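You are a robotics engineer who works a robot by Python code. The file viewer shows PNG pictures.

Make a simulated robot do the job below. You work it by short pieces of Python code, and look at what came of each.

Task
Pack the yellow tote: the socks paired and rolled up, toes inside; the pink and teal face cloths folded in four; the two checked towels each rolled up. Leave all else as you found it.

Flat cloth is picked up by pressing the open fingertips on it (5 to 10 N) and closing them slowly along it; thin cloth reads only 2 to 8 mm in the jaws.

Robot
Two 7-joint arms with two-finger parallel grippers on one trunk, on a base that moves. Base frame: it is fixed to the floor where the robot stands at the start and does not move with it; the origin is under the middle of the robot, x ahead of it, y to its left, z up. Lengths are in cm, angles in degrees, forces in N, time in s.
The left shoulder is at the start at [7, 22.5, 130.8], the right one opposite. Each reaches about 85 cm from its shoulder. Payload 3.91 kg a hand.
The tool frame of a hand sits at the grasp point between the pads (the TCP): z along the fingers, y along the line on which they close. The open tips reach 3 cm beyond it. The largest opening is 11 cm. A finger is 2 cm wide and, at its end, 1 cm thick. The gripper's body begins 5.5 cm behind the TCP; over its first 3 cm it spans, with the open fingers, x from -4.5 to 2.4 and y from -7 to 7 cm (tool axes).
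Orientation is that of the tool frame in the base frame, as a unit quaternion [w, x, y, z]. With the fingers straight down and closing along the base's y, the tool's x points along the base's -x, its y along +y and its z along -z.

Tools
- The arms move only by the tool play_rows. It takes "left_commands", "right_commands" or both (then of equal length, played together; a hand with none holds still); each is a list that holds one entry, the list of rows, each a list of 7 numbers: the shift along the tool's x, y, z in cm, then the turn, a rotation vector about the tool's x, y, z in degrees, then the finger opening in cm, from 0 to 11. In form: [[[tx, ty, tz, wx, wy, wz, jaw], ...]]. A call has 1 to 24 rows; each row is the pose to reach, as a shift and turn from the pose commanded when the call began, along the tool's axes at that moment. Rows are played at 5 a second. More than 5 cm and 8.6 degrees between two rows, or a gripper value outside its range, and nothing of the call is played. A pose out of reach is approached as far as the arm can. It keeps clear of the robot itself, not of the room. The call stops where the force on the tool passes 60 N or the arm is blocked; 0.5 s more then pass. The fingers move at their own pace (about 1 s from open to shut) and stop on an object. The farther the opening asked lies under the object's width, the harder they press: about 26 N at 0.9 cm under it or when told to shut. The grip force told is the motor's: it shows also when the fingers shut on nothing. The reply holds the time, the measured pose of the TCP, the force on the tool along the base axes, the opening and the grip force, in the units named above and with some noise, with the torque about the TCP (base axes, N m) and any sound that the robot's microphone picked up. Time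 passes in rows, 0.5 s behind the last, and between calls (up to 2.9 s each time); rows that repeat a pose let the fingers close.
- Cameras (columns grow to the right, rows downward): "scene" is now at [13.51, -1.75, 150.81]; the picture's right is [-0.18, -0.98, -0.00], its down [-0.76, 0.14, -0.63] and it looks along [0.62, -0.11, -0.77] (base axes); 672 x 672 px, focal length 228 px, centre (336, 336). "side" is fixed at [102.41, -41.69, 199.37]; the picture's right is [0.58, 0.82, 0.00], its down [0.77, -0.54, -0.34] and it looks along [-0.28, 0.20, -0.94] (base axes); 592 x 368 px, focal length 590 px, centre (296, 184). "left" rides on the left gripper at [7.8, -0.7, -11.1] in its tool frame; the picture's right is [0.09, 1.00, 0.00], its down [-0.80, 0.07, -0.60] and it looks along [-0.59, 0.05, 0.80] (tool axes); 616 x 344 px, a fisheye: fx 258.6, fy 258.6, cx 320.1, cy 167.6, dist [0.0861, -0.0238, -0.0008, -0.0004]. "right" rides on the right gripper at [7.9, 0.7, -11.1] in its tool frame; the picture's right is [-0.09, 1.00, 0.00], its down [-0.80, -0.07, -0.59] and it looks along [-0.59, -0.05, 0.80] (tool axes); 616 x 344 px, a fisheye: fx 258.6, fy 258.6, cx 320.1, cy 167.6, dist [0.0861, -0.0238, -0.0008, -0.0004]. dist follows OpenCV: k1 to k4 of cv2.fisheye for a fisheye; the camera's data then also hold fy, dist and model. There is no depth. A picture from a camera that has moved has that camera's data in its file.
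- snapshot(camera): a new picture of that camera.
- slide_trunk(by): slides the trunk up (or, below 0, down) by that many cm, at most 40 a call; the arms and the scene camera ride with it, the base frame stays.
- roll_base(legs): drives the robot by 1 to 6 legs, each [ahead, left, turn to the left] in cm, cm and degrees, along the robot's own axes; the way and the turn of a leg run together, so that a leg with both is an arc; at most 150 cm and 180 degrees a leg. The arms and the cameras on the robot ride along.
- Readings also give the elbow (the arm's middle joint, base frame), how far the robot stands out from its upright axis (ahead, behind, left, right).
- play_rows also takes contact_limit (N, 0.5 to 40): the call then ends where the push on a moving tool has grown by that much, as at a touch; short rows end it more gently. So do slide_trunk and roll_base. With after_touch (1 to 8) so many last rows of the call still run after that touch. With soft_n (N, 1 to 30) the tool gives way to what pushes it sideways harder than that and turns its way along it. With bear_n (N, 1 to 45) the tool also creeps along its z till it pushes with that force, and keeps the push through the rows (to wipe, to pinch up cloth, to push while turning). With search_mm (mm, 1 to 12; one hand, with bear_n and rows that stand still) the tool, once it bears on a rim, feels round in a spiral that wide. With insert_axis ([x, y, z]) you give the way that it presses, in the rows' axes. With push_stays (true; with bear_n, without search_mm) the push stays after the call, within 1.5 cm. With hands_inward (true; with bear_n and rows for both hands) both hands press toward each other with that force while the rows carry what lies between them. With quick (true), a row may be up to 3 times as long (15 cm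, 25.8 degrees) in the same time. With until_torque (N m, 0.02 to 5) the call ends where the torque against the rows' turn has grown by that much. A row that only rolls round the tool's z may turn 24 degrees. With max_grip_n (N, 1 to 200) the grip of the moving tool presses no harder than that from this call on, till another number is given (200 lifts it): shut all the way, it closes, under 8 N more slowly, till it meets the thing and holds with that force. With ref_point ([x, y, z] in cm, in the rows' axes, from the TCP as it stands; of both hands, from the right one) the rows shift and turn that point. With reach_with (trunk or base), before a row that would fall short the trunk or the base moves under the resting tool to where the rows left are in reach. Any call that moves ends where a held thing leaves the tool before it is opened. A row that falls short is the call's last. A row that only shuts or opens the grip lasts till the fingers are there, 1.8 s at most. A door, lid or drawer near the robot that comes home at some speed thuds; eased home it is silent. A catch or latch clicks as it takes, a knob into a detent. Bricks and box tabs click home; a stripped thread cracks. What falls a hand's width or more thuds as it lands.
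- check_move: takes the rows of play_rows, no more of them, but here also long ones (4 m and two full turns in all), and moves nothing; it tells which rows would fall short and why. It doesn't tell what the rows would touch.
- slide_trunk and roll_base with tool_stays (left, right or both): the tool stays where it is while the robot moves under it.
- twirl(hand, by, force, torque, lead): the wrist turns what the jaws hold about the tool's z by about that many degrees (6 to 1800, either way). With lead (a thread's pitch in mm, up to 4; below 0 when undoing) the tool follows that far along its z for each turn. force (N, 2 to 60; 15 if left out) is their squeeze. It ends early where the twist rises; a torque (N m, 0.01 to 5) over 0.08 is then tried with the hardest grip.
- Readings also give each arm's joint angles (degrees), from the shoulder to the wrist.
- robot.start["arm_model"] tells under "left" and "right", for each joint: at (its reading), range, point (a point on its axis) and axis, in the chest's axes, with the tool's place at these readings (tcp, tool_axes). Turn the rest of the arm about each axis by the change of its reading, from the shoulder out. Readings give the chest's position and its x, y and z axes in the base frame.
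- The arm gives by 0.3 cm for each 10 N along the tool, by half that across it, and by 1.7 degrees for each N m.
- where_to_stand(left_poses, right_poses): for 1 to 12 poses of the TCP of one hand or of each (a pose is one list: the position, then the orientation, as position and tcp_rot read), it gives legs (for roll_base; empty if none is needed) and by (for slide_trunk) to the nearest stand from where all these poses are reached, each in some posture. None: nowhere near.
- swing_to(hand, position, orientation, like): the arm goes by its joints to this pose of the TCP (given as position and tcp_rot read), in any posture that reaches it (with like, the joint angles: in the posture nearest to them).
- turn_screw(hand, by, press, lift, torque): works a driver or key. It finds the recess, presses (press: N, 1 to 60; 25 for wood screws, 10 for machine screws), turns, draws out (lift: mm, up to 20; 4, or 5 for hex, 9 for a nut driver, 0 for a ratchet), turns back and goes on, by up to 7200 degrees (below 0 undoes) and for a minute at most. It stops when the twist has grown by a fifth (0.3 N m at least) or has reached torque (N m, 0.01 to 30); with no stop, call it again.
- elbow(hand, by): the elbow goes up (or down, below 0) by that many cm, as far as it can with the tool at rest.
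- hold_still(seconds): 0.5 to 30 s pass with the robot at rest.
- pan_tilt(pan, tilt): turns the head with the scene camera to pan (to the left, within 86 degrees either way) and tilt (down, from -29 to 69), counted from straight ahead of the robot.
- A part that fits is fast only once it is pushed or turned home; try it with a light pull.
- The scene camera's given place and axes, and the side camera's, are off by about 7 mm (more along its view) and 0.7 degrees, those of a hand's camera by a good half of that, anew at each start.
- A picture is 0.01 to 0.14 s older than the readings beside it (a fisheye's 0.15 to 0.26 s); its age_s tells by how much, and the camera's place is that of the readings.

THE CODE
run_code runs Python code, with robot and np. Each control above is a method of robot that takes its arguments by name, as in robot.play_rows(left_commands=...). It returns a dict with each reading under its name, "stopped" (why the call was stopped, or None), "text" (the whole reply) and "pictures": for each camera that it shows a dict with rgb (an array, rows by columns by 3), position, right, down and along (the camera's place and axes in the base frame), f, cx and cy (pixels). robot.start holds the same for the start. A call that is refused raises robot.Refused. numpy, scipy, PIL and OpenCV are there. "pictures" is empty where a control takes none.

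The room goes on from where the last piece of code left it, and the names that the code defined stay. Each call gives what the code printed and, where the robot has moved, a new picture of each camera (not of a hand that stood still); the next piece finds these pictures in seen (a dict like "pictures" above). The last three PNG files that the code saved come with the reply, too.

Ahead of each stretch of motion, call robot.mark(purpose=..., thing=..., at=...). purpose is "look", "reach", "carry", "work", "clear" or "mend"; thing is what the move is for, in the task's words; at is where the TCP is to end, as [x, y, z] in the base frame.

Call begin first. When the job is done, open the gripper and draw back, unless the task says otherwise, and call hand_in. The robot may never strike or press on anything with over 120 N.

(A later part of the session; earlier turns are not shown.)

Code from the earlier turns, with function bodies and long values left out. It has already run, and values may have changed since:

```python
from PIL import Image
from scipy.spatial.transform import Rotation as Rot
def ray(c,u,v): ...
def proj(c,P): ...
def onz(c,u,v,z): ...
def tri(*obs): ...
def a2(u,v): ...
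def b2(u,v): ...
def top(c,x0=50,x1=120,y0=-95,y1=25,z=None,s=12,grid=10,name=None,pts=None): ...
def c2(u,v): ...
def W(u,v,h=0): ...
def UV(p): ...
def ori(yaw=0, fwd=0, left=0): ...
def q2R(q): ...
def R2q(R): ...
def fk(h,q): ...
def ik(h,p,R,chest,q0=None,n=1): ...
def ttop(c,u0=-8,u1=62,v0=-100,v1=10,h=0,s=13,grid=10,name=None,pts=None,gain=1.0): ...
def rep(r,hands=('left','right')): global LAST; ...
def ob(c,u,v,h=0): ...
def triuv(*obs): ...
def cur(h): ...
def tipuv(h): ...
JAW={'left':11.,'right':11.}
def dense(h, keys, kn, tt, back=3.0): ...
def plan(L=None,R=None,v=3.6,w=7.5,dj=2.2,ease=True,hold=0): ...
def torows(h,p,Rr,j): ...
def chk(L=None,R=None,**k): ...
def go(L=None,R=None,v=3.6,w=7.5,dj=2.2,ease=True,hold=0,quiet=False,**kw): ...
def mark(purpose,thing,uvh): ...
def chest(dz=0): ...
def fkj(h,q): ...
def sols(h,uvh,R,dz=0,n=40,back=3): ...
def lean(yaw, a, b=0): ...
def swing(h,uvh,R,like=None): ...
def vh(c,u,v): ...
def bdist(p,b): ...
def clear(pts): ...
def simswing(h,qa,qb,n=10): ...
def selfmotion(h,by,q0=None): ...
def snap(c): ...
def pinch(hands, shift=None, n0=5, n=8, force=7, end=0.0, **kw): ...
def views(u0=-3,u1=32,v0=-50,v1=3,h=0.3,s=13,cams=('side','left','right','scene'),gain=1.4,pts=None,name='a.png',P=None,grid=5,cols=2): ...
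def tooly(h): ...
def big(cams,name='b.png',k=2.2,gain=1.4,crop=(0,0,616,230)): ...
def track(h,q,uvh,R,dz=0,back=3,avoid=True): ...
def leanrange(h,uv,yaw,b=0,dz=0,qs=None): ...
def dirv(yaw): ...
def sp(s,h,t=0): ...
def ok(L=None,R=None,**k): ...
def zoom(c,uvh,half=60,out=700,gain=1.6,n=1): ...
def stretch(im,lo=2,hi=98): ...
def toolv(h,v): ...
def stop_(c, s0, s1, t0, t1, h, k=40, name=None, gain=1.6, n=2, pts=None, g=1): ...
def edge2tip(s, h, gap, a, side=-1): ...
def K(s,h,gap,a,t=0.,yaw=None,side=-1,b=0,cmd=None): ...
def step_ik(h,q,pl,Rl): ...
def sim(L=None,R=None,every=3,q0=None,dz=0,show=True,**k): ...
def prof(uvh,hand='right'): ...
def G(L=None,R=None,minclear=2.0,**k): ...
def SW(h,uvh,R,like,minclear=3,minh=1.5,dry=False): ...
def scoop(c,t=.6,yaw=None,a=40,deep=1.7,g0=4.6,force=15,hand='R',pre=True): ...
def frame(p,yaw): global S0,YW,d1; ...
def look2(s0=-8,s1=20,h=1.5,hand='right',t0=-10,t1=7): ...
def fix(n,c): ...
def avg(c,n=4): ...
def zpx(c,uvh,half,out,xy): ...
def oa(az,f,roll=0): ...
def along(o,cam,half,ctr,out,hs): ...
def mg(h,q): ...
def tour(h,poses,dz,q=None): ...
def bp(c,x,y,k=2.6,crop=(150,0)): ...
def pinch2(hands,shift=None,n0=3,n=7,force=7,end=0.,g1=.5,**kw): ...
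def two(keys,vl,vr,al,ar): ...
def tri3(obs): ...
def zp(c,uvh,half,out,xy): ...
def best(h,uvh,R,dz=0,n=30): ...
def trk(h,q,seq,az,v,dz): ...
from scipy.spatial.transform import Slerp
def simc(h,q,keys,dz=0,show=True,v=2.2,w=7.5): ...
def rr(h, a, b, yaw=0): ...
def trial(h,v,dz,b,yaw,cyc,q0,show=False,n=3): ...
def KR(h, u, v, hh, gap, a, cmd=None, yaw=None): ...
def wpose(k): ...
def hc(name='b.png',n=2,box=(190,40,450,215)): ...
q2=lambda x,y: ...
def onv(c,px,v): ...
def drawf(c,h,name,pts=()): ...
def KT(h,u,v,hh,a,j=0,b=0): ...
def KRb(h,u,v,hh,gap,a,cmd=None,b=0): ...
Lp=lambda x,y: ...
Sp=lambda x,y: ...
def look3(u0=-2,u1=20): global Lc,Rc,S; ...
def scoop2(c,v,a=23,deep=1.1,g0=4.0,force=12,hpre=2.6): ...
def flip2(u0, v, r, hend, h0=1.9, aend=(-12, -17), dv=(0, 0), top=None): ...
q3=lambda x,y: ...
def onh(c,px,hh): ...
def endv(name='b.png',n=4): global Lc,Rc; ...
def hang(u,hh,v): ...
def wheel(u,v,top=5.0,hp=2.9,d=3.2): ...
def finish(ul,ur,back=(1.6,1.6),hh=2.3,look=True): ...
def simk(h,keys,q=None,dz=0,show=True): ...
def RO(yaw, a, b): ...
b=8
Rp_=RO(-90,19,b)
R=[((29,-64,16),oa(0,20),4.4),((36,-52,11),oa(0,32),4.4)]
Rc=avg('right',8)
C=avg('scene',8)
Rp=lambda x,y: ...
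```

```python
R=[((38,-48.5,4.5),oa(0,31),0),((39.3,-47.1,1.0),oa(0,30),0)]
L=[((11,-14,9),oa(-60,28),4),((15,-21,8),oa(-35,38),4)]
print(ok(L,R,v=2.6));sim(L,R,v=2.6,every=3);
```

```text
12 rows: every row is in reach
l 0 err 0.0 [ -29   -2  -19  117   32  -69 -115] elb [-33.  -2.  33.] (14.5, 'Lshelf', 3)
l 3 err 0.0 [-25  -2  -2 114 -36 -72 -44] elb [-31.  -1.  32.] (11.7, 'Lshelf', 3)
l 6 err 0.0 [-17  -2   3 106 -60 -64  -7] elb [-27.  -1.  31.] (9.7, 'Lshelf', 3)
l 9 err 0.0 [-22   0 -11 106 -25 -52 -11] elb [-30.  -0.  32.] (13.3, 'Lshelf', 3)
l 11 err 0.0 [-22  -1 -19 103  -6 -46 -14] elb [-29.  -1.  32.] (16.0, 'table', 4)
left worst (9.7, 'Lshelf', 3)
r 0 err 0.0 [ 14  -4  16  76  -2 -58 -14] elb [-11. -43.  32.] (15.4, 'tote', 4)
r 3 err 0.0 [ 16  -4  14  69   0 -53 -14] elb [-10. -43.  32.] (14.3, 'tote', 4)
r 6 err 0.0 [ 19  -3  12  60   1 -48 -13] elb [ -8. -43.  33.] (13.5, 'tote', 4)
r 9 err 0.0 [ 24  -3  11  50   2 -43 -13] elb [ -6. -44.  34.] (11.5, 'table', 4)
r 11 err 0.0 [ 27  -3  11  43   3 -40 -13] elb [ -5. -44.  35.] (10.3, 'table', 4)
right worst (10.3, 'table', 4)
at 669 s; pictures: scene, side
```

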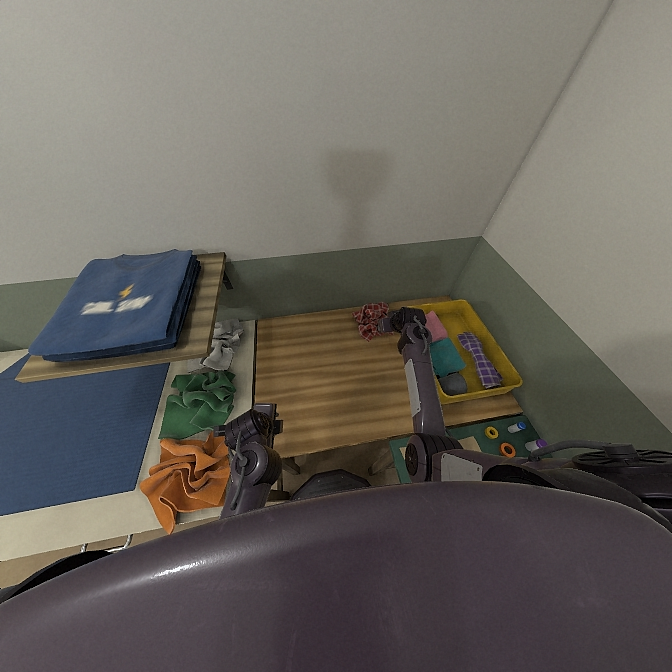

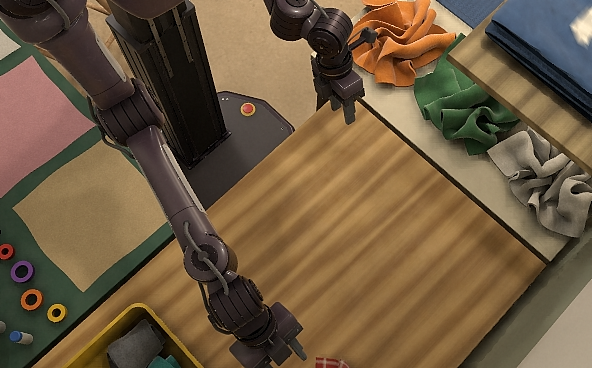

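```python
mark('reach','red checked towel: first corner',(39.3,-47.1,.3))
G(L,R,v=2.6)
Image.fromarray(np.hstack([zoom('right',(39.3,-49,.3),half=110,out=700,n=3),zoom('left',(39.3,-49,.3),half=50,out=700,n=3)])).save('b.png')
```

```text
t=674.5 stopped=None
 left tip [ 14.99 -21.01   8.07] gap 3.86 F [0.0, -1.2, -0.9] q [-24  -4 -17 104  -7 -46 -18] elb [-30.  -3.  32.]
 right tip [ 39.39 -47.     1.02] gap 0.00 F [-2.2, -1.0, -0.6] q [ 25  -3  11  46   2 -40 -12] elb [ -5. -44.  34.]
 >> left joints allow a turn about the tool's z of: [280.0, 0.0] | right joints allow a turn about the tool's z of: [50.0, -310.0] | stops so far: 2
at 675 s; pictures: scene, right, left, side, b.png
```

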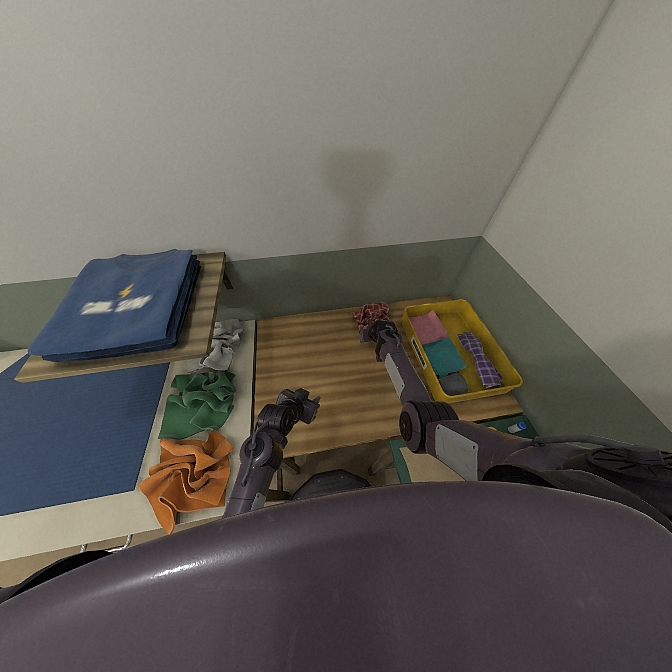

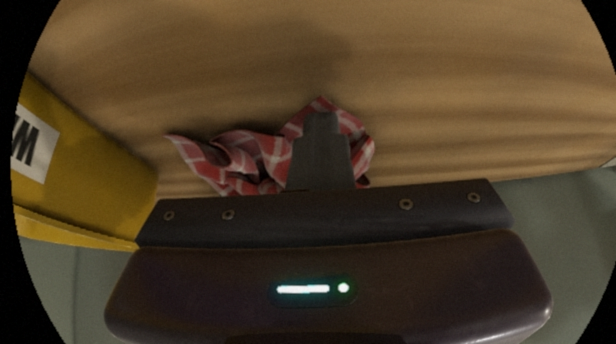

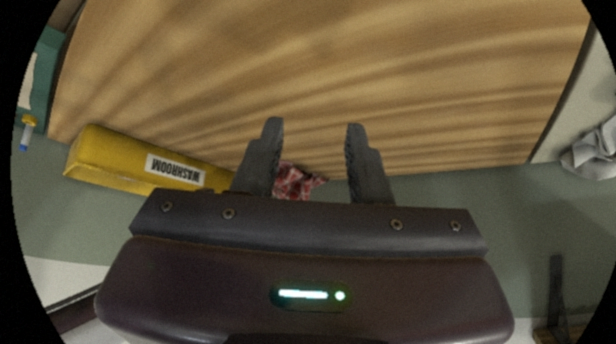

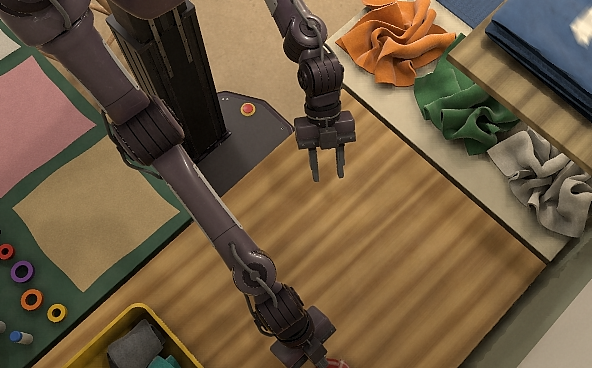

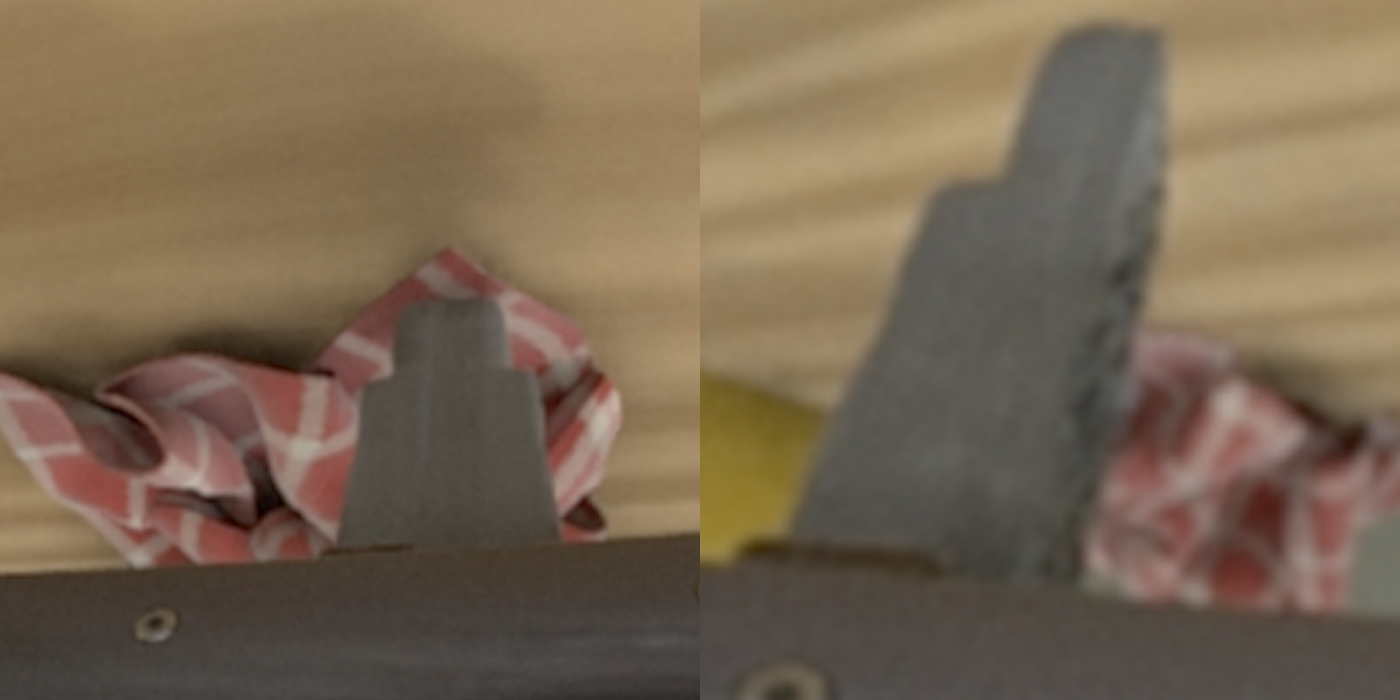

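```python
def slide(h,p1,az1,t,n,n0=3,force=5.5):
    p0=tipuv(h);R0=cur(h)[1];R1=oa(az1,t);sl=Slerp([0,1],Rot.concatenate([R0,R1]))
    f=np.r_[np.zeros(n0),np.linspace(0,1,n+1)[1:]];Rr=sl(f)
    P=np.array([W(p0[0]+(p1[0]-p0[0])*x,p0[1]+(p1[1]-p0[1])*x,p0[2]) for x in f])-Rr.apply([0,0,3])
    rows=torows(h,P,Rr,np.full(len(f),JAW[h]))
    ax=[float(x) for x in R0.inv().apply([0,0,-1.]).round(3)]
    return rep(robot.play_rows(**{h+'_commands':[rows]},bear_n=force,insert_axis=ax),(h,))
mark('work','red checked towel: slide the corner toward the left hand',(26,-38.7,.3))
slide('right',(31,-42.2),-12,30,8)
views(18,56,-64,-26,h=0.5,s=17,name='a.png',cams=('side','right','left','scene'))
```

```text
t=677.2 stopped=None
 right tip [ 31.11 -42.27   0.62] gap 0.00 F [1.0, -2.9, 6.0] q [  8 -10   1  66  20 -42  -8] elb [-14. -40.  31.]
 >> right joints allow a turn about the tool's z of: [0.0, -330.0] | stops so far: 2
at 677 s; pictures: scene, right, side, a.png
```

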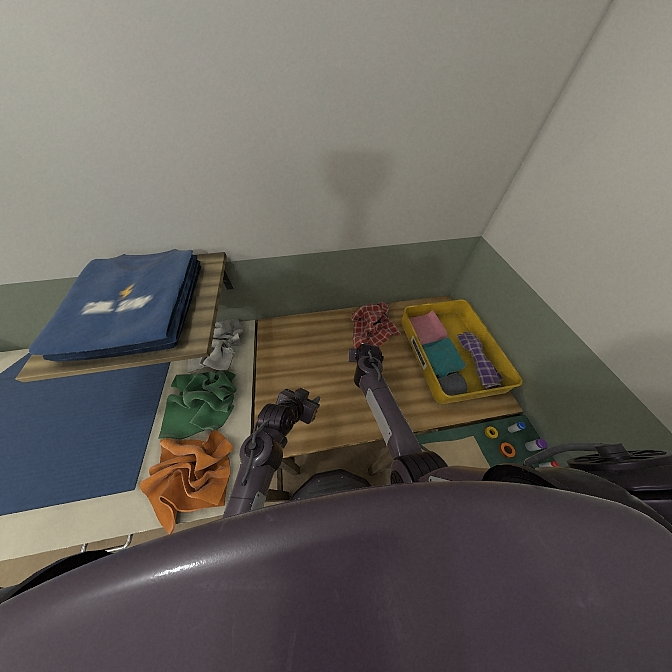

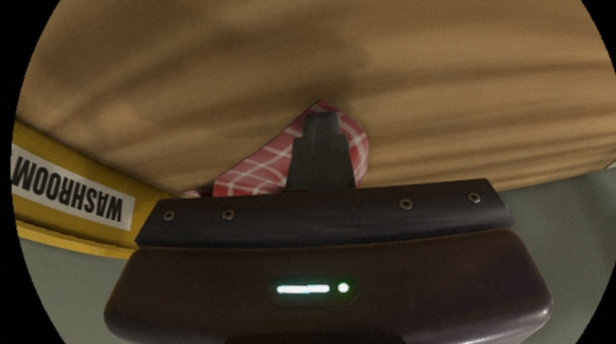

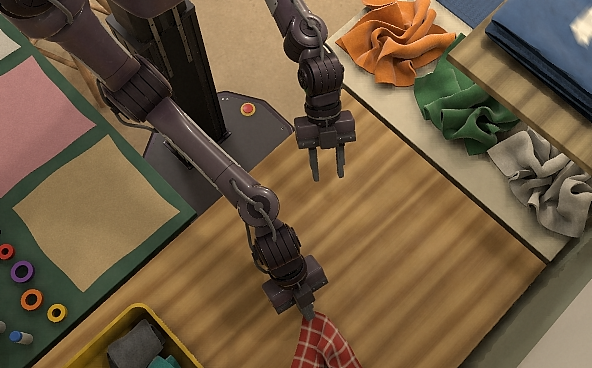

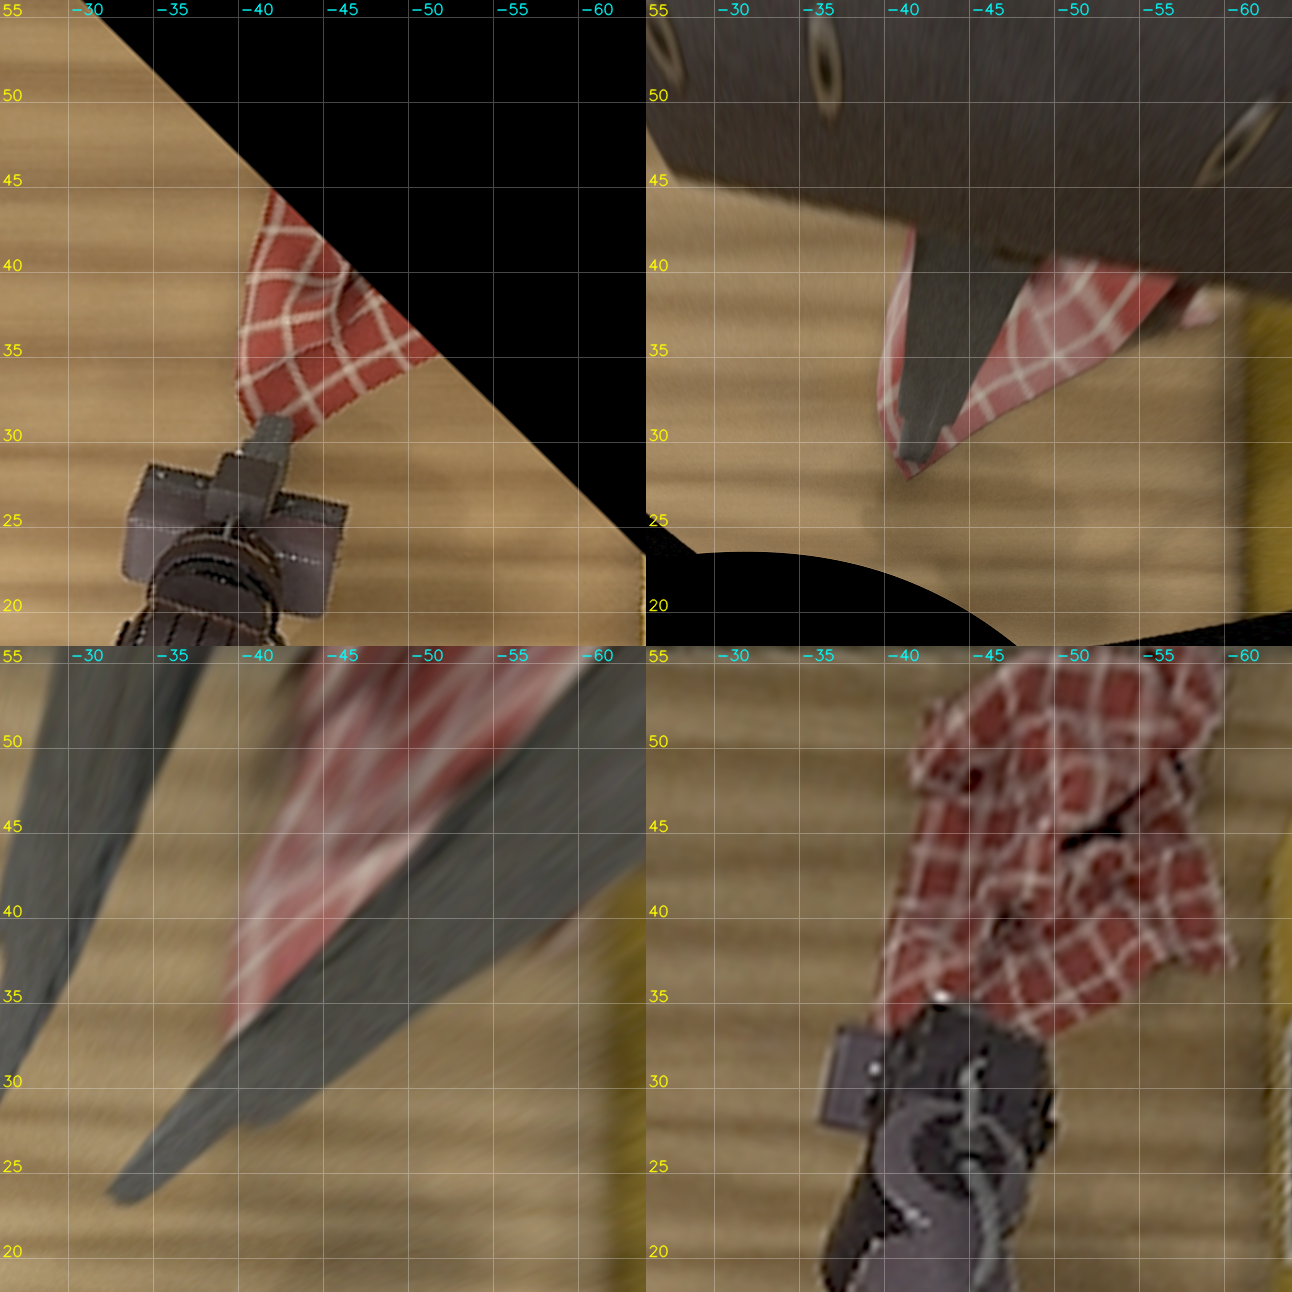

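```python
print(ok(None,[((25,-35,.65),oa(-12,30),0)],v=1.2));sim(None,[((25,-35,.65),oa(-12,30),0)],v=1.2,every=4)
slide('right',(25,-35),-12,30,8,n0=0)
views(14,56,-64,-22,h=0.5,s=16,name='a.png',cams=('side','right','left','scene'))
```

```text
9 rows: every row is in reach
r 0 err 0.0 [  8 -10   0  66  21 -42  -8] elb [-14. -40.  31.] (9.9, 'table', 4)
r 4 err 0.0 [  2 -10  -8  71  25 -42  -5] elb [-17. -39.  31.] (9.9, 'table', 4)
r 8 err 0.0 [ -1 -10 -14  74  30 -43  -3] elb [-19. -39.  31.] (9.9, 'table', 4)
right worst (9.9, 'table', 4)
t=679.2 stopped=stopped in row 8 (right hand): the arm was blocked (arm near the robot's body); the commanded pose is now the measured one
 right tip [ 26.72 -37.16   0.65] gap 0.00 F [-1.1, -0.9, 0.7] q [  0  -9 -11  73  28 -43  -3] elb [-17. -40.  31.]
 >> right joints allow a turn about the tool's z of: [0.0, -340.0] | stops so far: 3 | stopped in row 8 (right hand): the arm was blocked (arm near the robot's body); the commanded pose is now the measured one
at 679 s; pictures: scene, right, side, a.png
```

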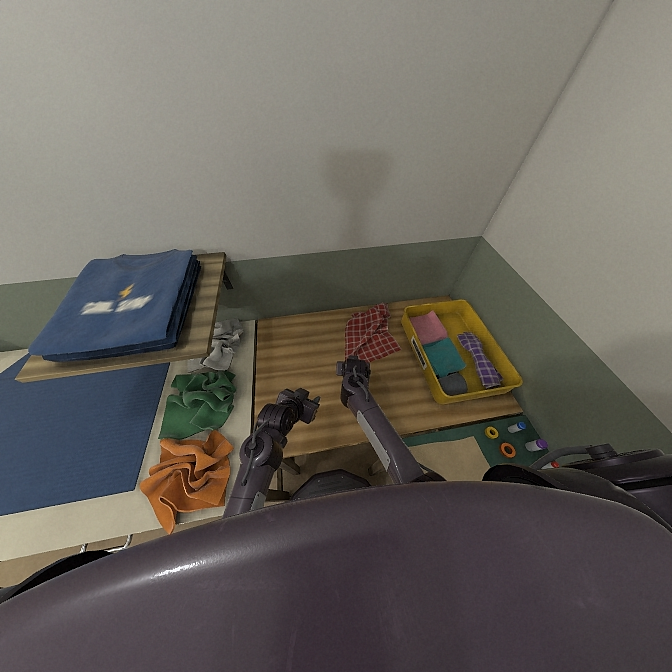

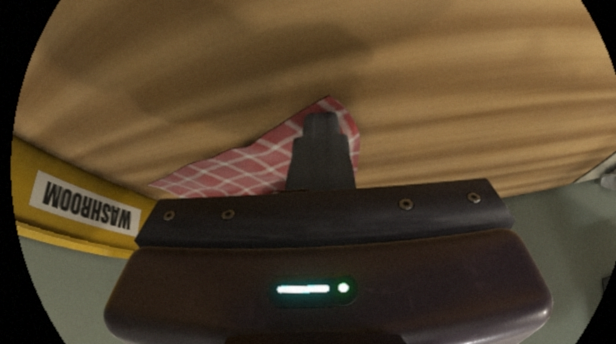

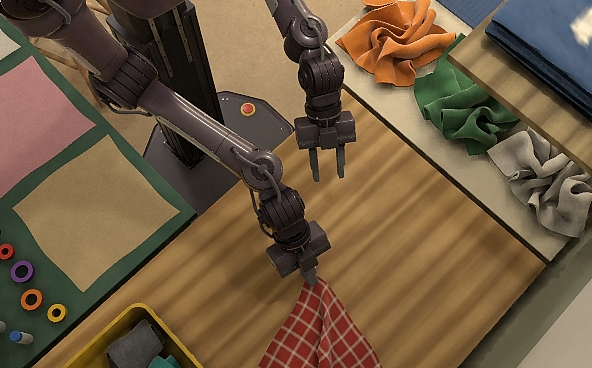

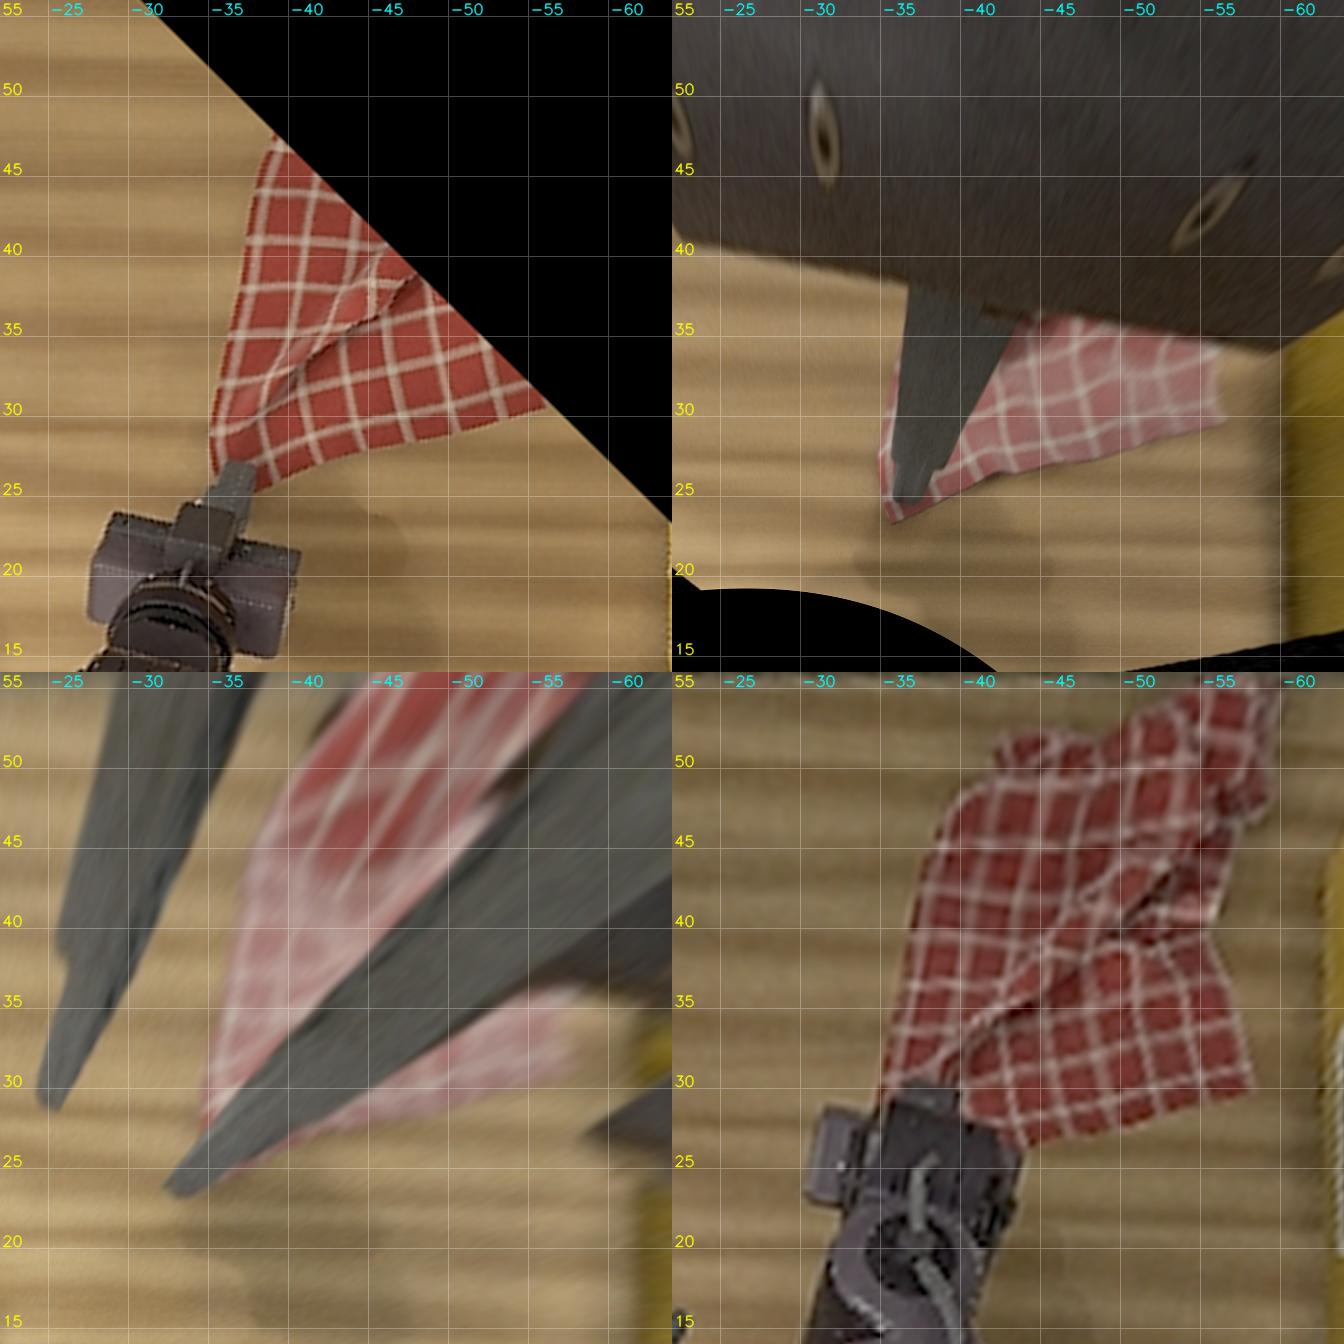

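```python
R=[((26.8,-38.5,4),oa(-8,28),1),((28.5,-47,5),oa(4,22),3.5),((30.3,-54.3,3.6),oa(14,16),4.1)]
L=[((16,-22.5,7.6),oa(-35,38),3.6),((21,-30,6),oa(-35,39),3.4),((26,-36.7,3.2),oa(-35,40),3.4)]
print(ok(L,R,v=2.4));sim(L,R,v=2.4,every=3)
mark('reach','red checked towel: both corners of the short edge',(29,-46,.3))
G(L,R,v=2.4)
Lc=avg('left',6);Rc=avg('right',6);S=avg('side',6)
Image.fromarray(np.hstack([stretch(ttop(Lc,20,36,-46,-30,.3,42,2)),stretch(ttop(Rc,24,40,-63,-47,.3,42,2))])).save('b.png')
Image.fromarray(stretch(ttop(S,20,42,-60,-30,.3,40,2))).save('a.png')
```

```text
11 rows: every row is in reach
l 0 err 0.0 [-22  -4 -18 102  -6 -46 -18] elb [-30.  -2.  32.] (15.9, 'table', 4)
l 3 err 0.0 [-13  -4 -25  93   0 -45 -15] elb [-25.  -3.  31.] (14.9, 'table', 4)
l 6 err 0.0 [ -1  -4 -35  79   3 -42  -5] elb [-19.  -3.  30.] (13.5, 'table', 4)
l 9 err 0.0 [ 15  -6 -47  59   2 -35  12] elb [-11.  -4.  32.] (11.2, 'table', 4)
l 10 err 0.0 [ 18  -7 -49  56   2 -34  15] elb [-10.  -5.  33.] (10.8, 'table', 4)
left worst (10.8, 'table', 4)
r 0 err 0.0 [  0  -9 -11  76  27 -46  -4] elb [-18. -40.  31.] (11.2, 'table', 4)
r 3 err 0.0 [  1  -5  -2  83  13 -58  -9] elb [-17. -42.  31.] (14.7, 'table', 4)
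r 6 err 0.0 [  7  -4  11  79  -2 -64 -15] elb [-14. -43.  31.] (14.3, 'tote', 4)
r 9 err 0.0 [ 15   1  19  67 -12 -67 -21] elb [-10. -46.  32.] (9.8, 'tote', 4)
r 10 err 0.0 [ 17   2  20  65 -12 -67 -22] elb [ -9. -46.  32.] (9.2, 'tote', 4)
right worst (9.2, 'tote', 4)
t=684.1 stopped=None
 left tip [ 26.04 -36.76   3.19] gap 3.57 F [-1.0, -1.9, 1.5] q [ 17  -6 -50  57   2 -34  16] elb [-10.  -4.  32.]
 right tip [ 30.25 -54.21   3.51] gap 4.23 F [-0.9, -0.2, -0.5] q [ 16   1  20  67 -12 -68 -22] elb [-10. -46.  32.]
 >> left joints allow a turn about the tool's z of: [300.0, 0.0] | right joints allow a turn about the tool's z of: [80.0, -290.0] | stops so far: 3
at 684 s; pictures: scene, right, left, side, b.png, a.png
```

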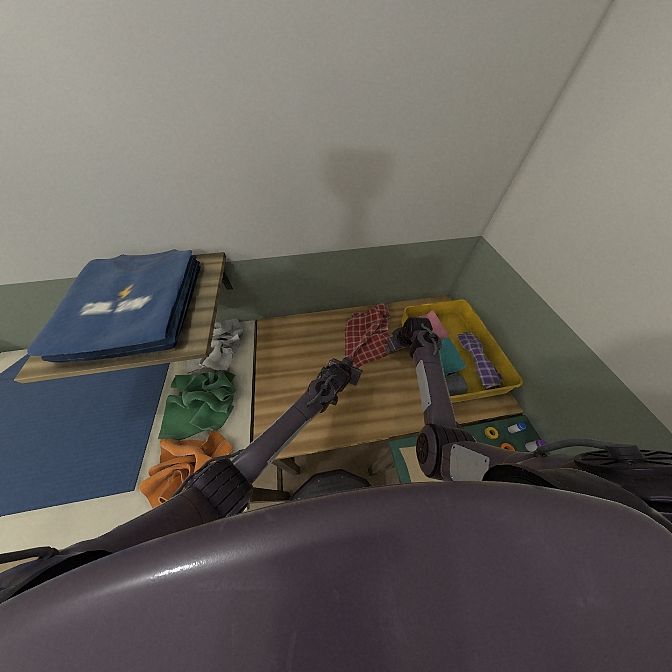

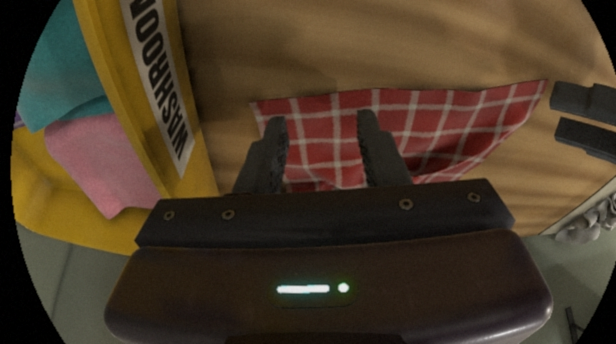

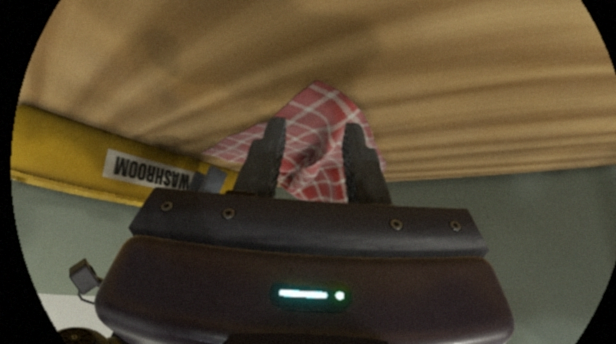

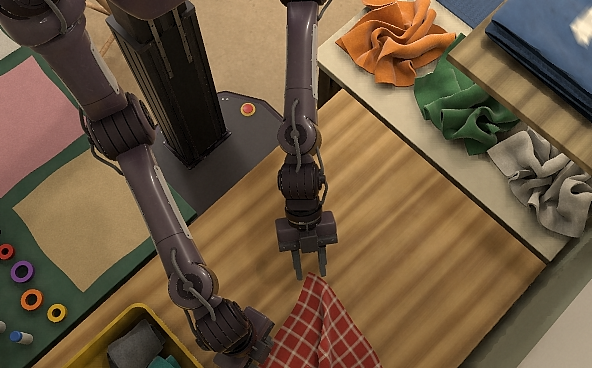

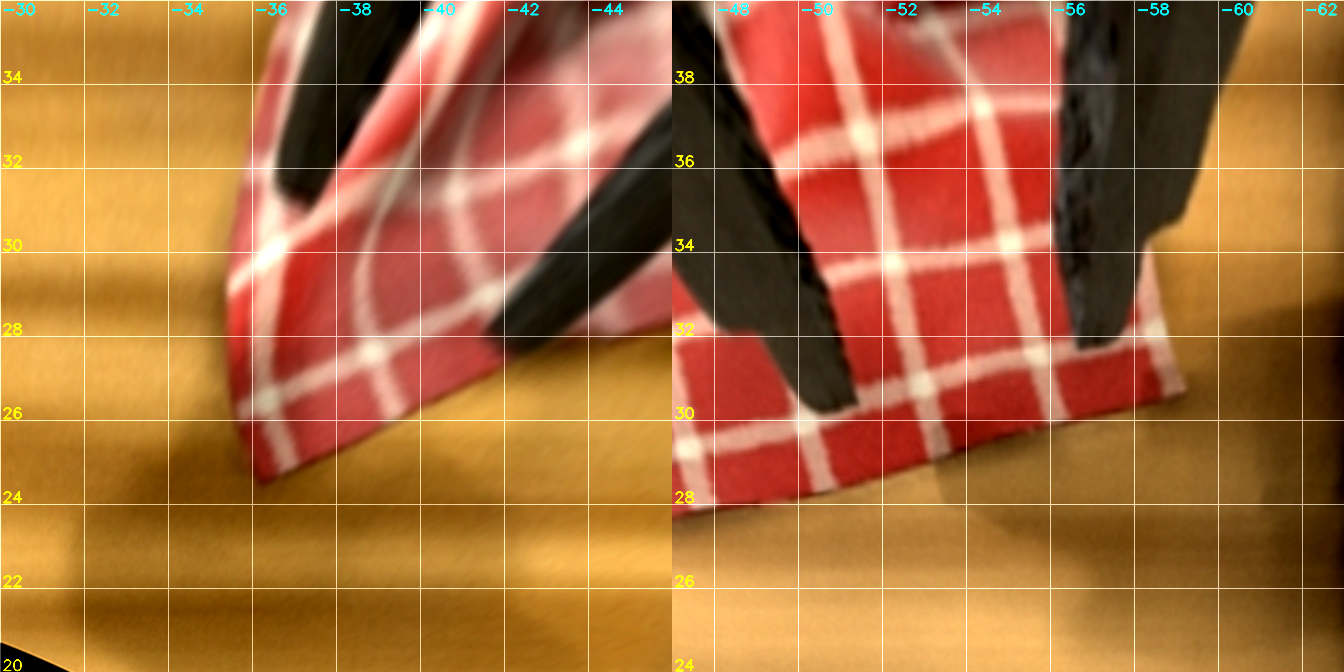

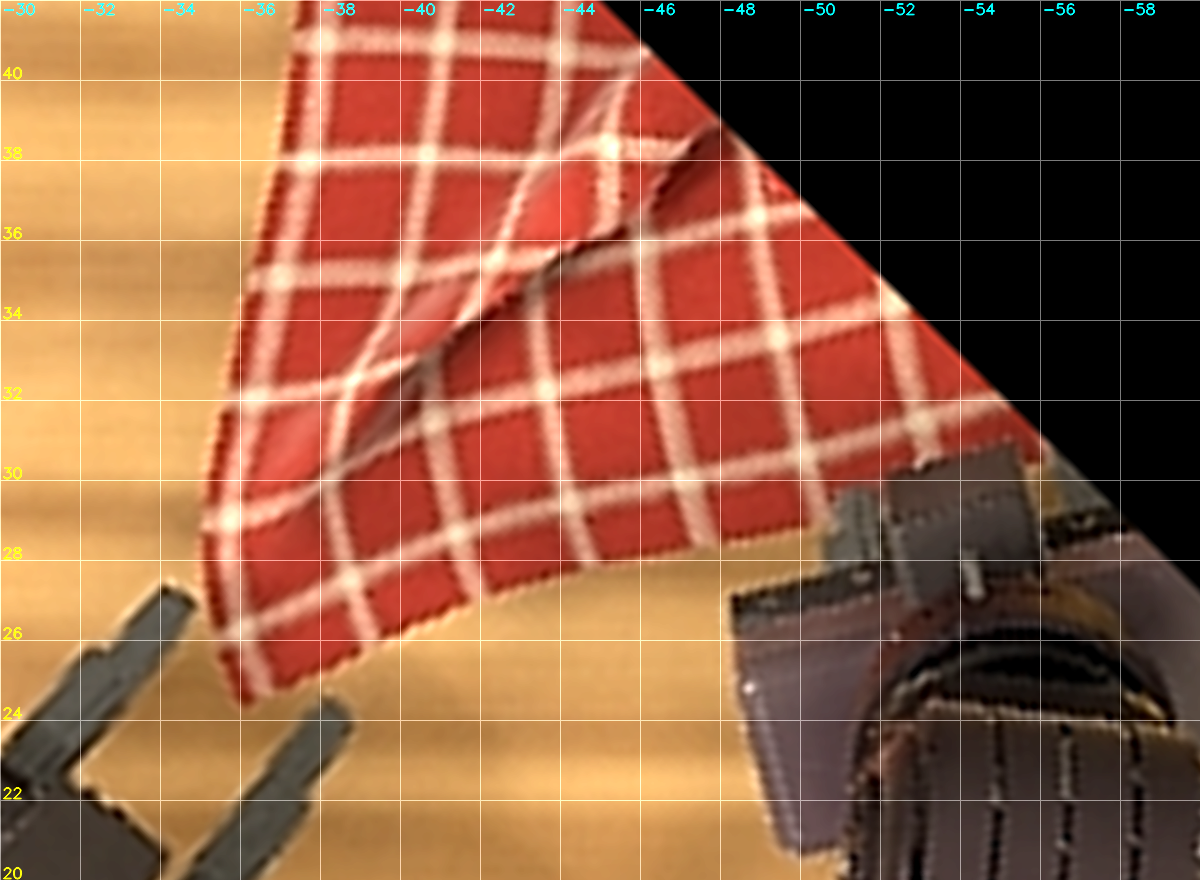

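```python
views(18,60,-66,-28,0.2,16,gain=1.3)
hc()
Image.fromarray(snap('scene')['rgb']).resize((1000,1000),Image.BICUBIC).save('c.png')
```

```text
at 684 s; pictures: a.png, b.png, c.png
```

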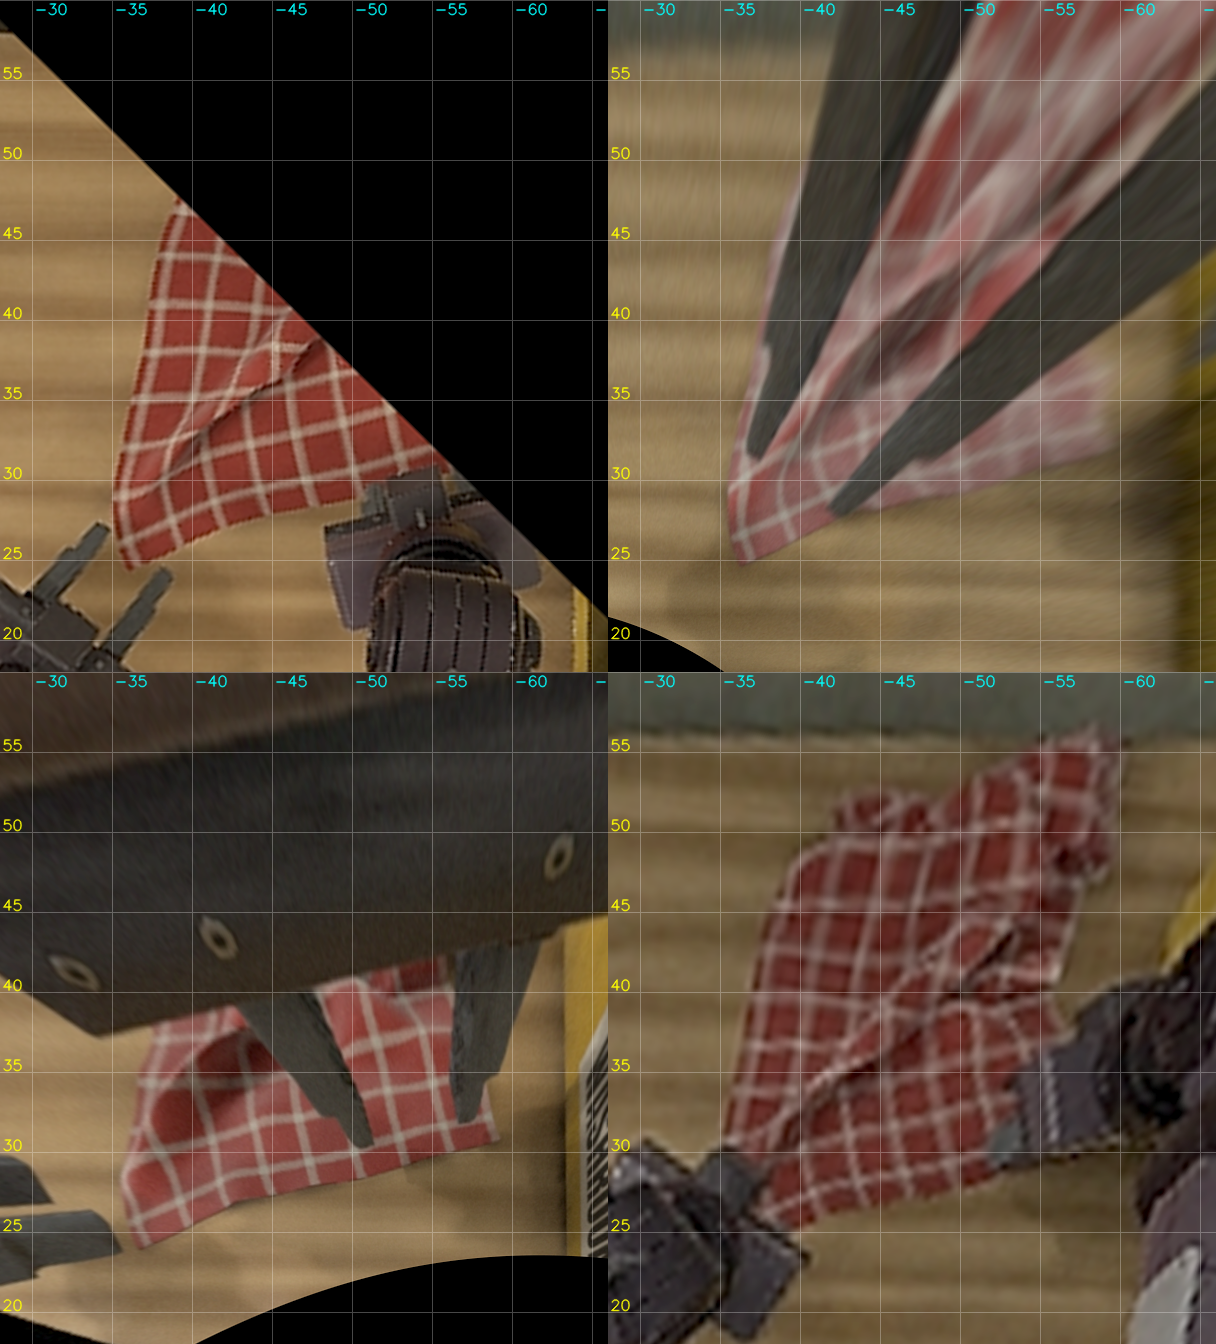

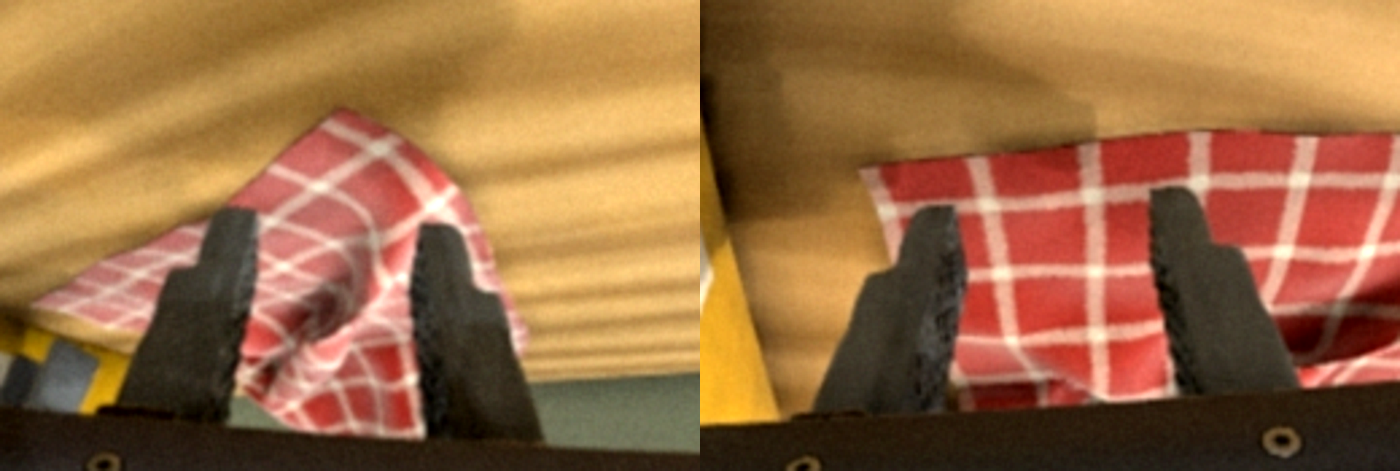

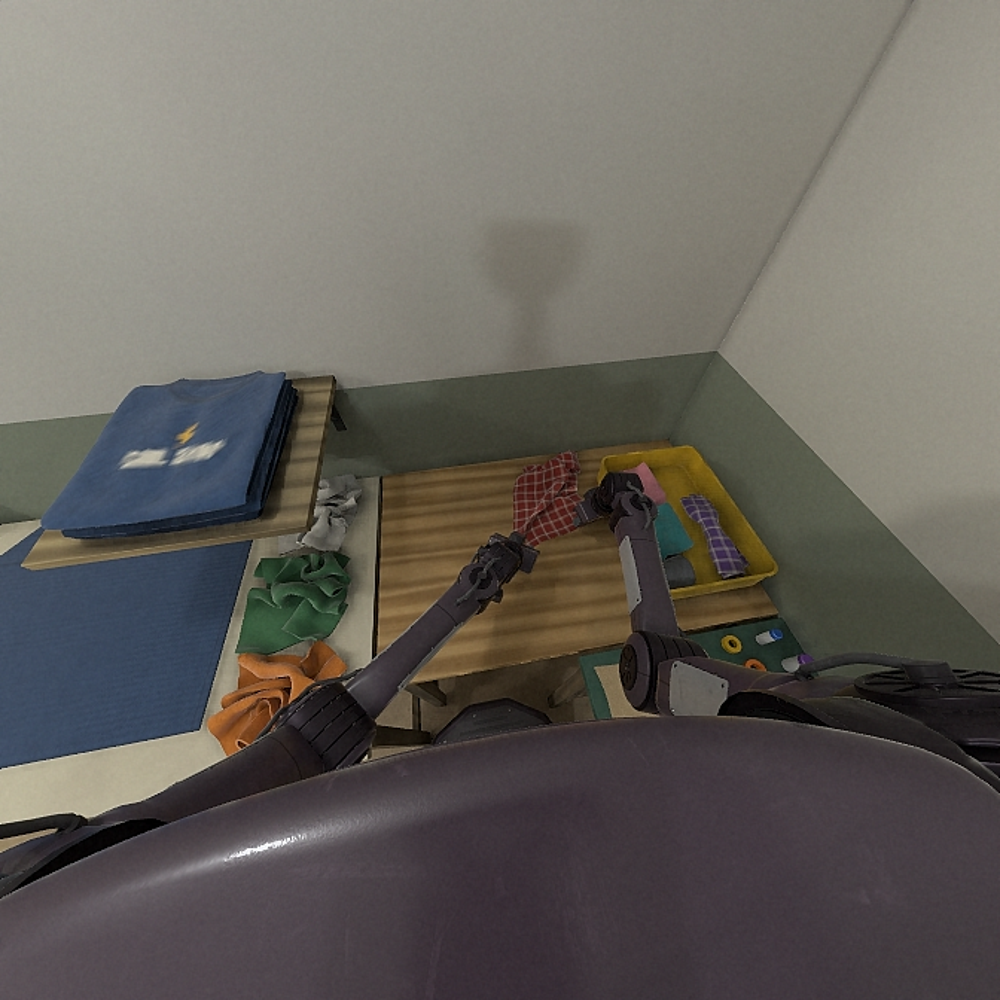

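```python
L=[((28.15,-38.4,1.4),oa(-35,40),3.4)]
R=[((31.85,-55.2,1.2),oa(14,26),4.1)]
print(ok(L,R,v=1.2))
mark('reach','red checked towel: two corners of its short edge',(30,-47,0.6))
r=G(L,R,v=1.2)
hc()
views(20,40,-64,-30,0.2,20,cams=('side','left','right'),gain=1.3)
```

```text
4 rows: every row is in reach
t=685.8 stopped=None
 left tip [ 28.11 -38.38   1.45] gap 3.57 F [-0.8, -0.9, 1.6] q [ 28  -9 -61  43  -1 -28  31] elb [-5. -6. 35.]
 right tip [ 31.85 -55.19   1.23] gap 4.23 F [-1.2, -0.2, -0.5] q [ 15   0  27  62 -17 -53 -25] elb [-10. -46.  32.]
 >> left joints allow a turn about the tool's z of: [180.0, 0.0] | right joints allow a turn about the tool's z of: [50.0, -290.0] | stops so far: 3
at 686 s; pictures: scene, right, left, side, b.png, a.png
```

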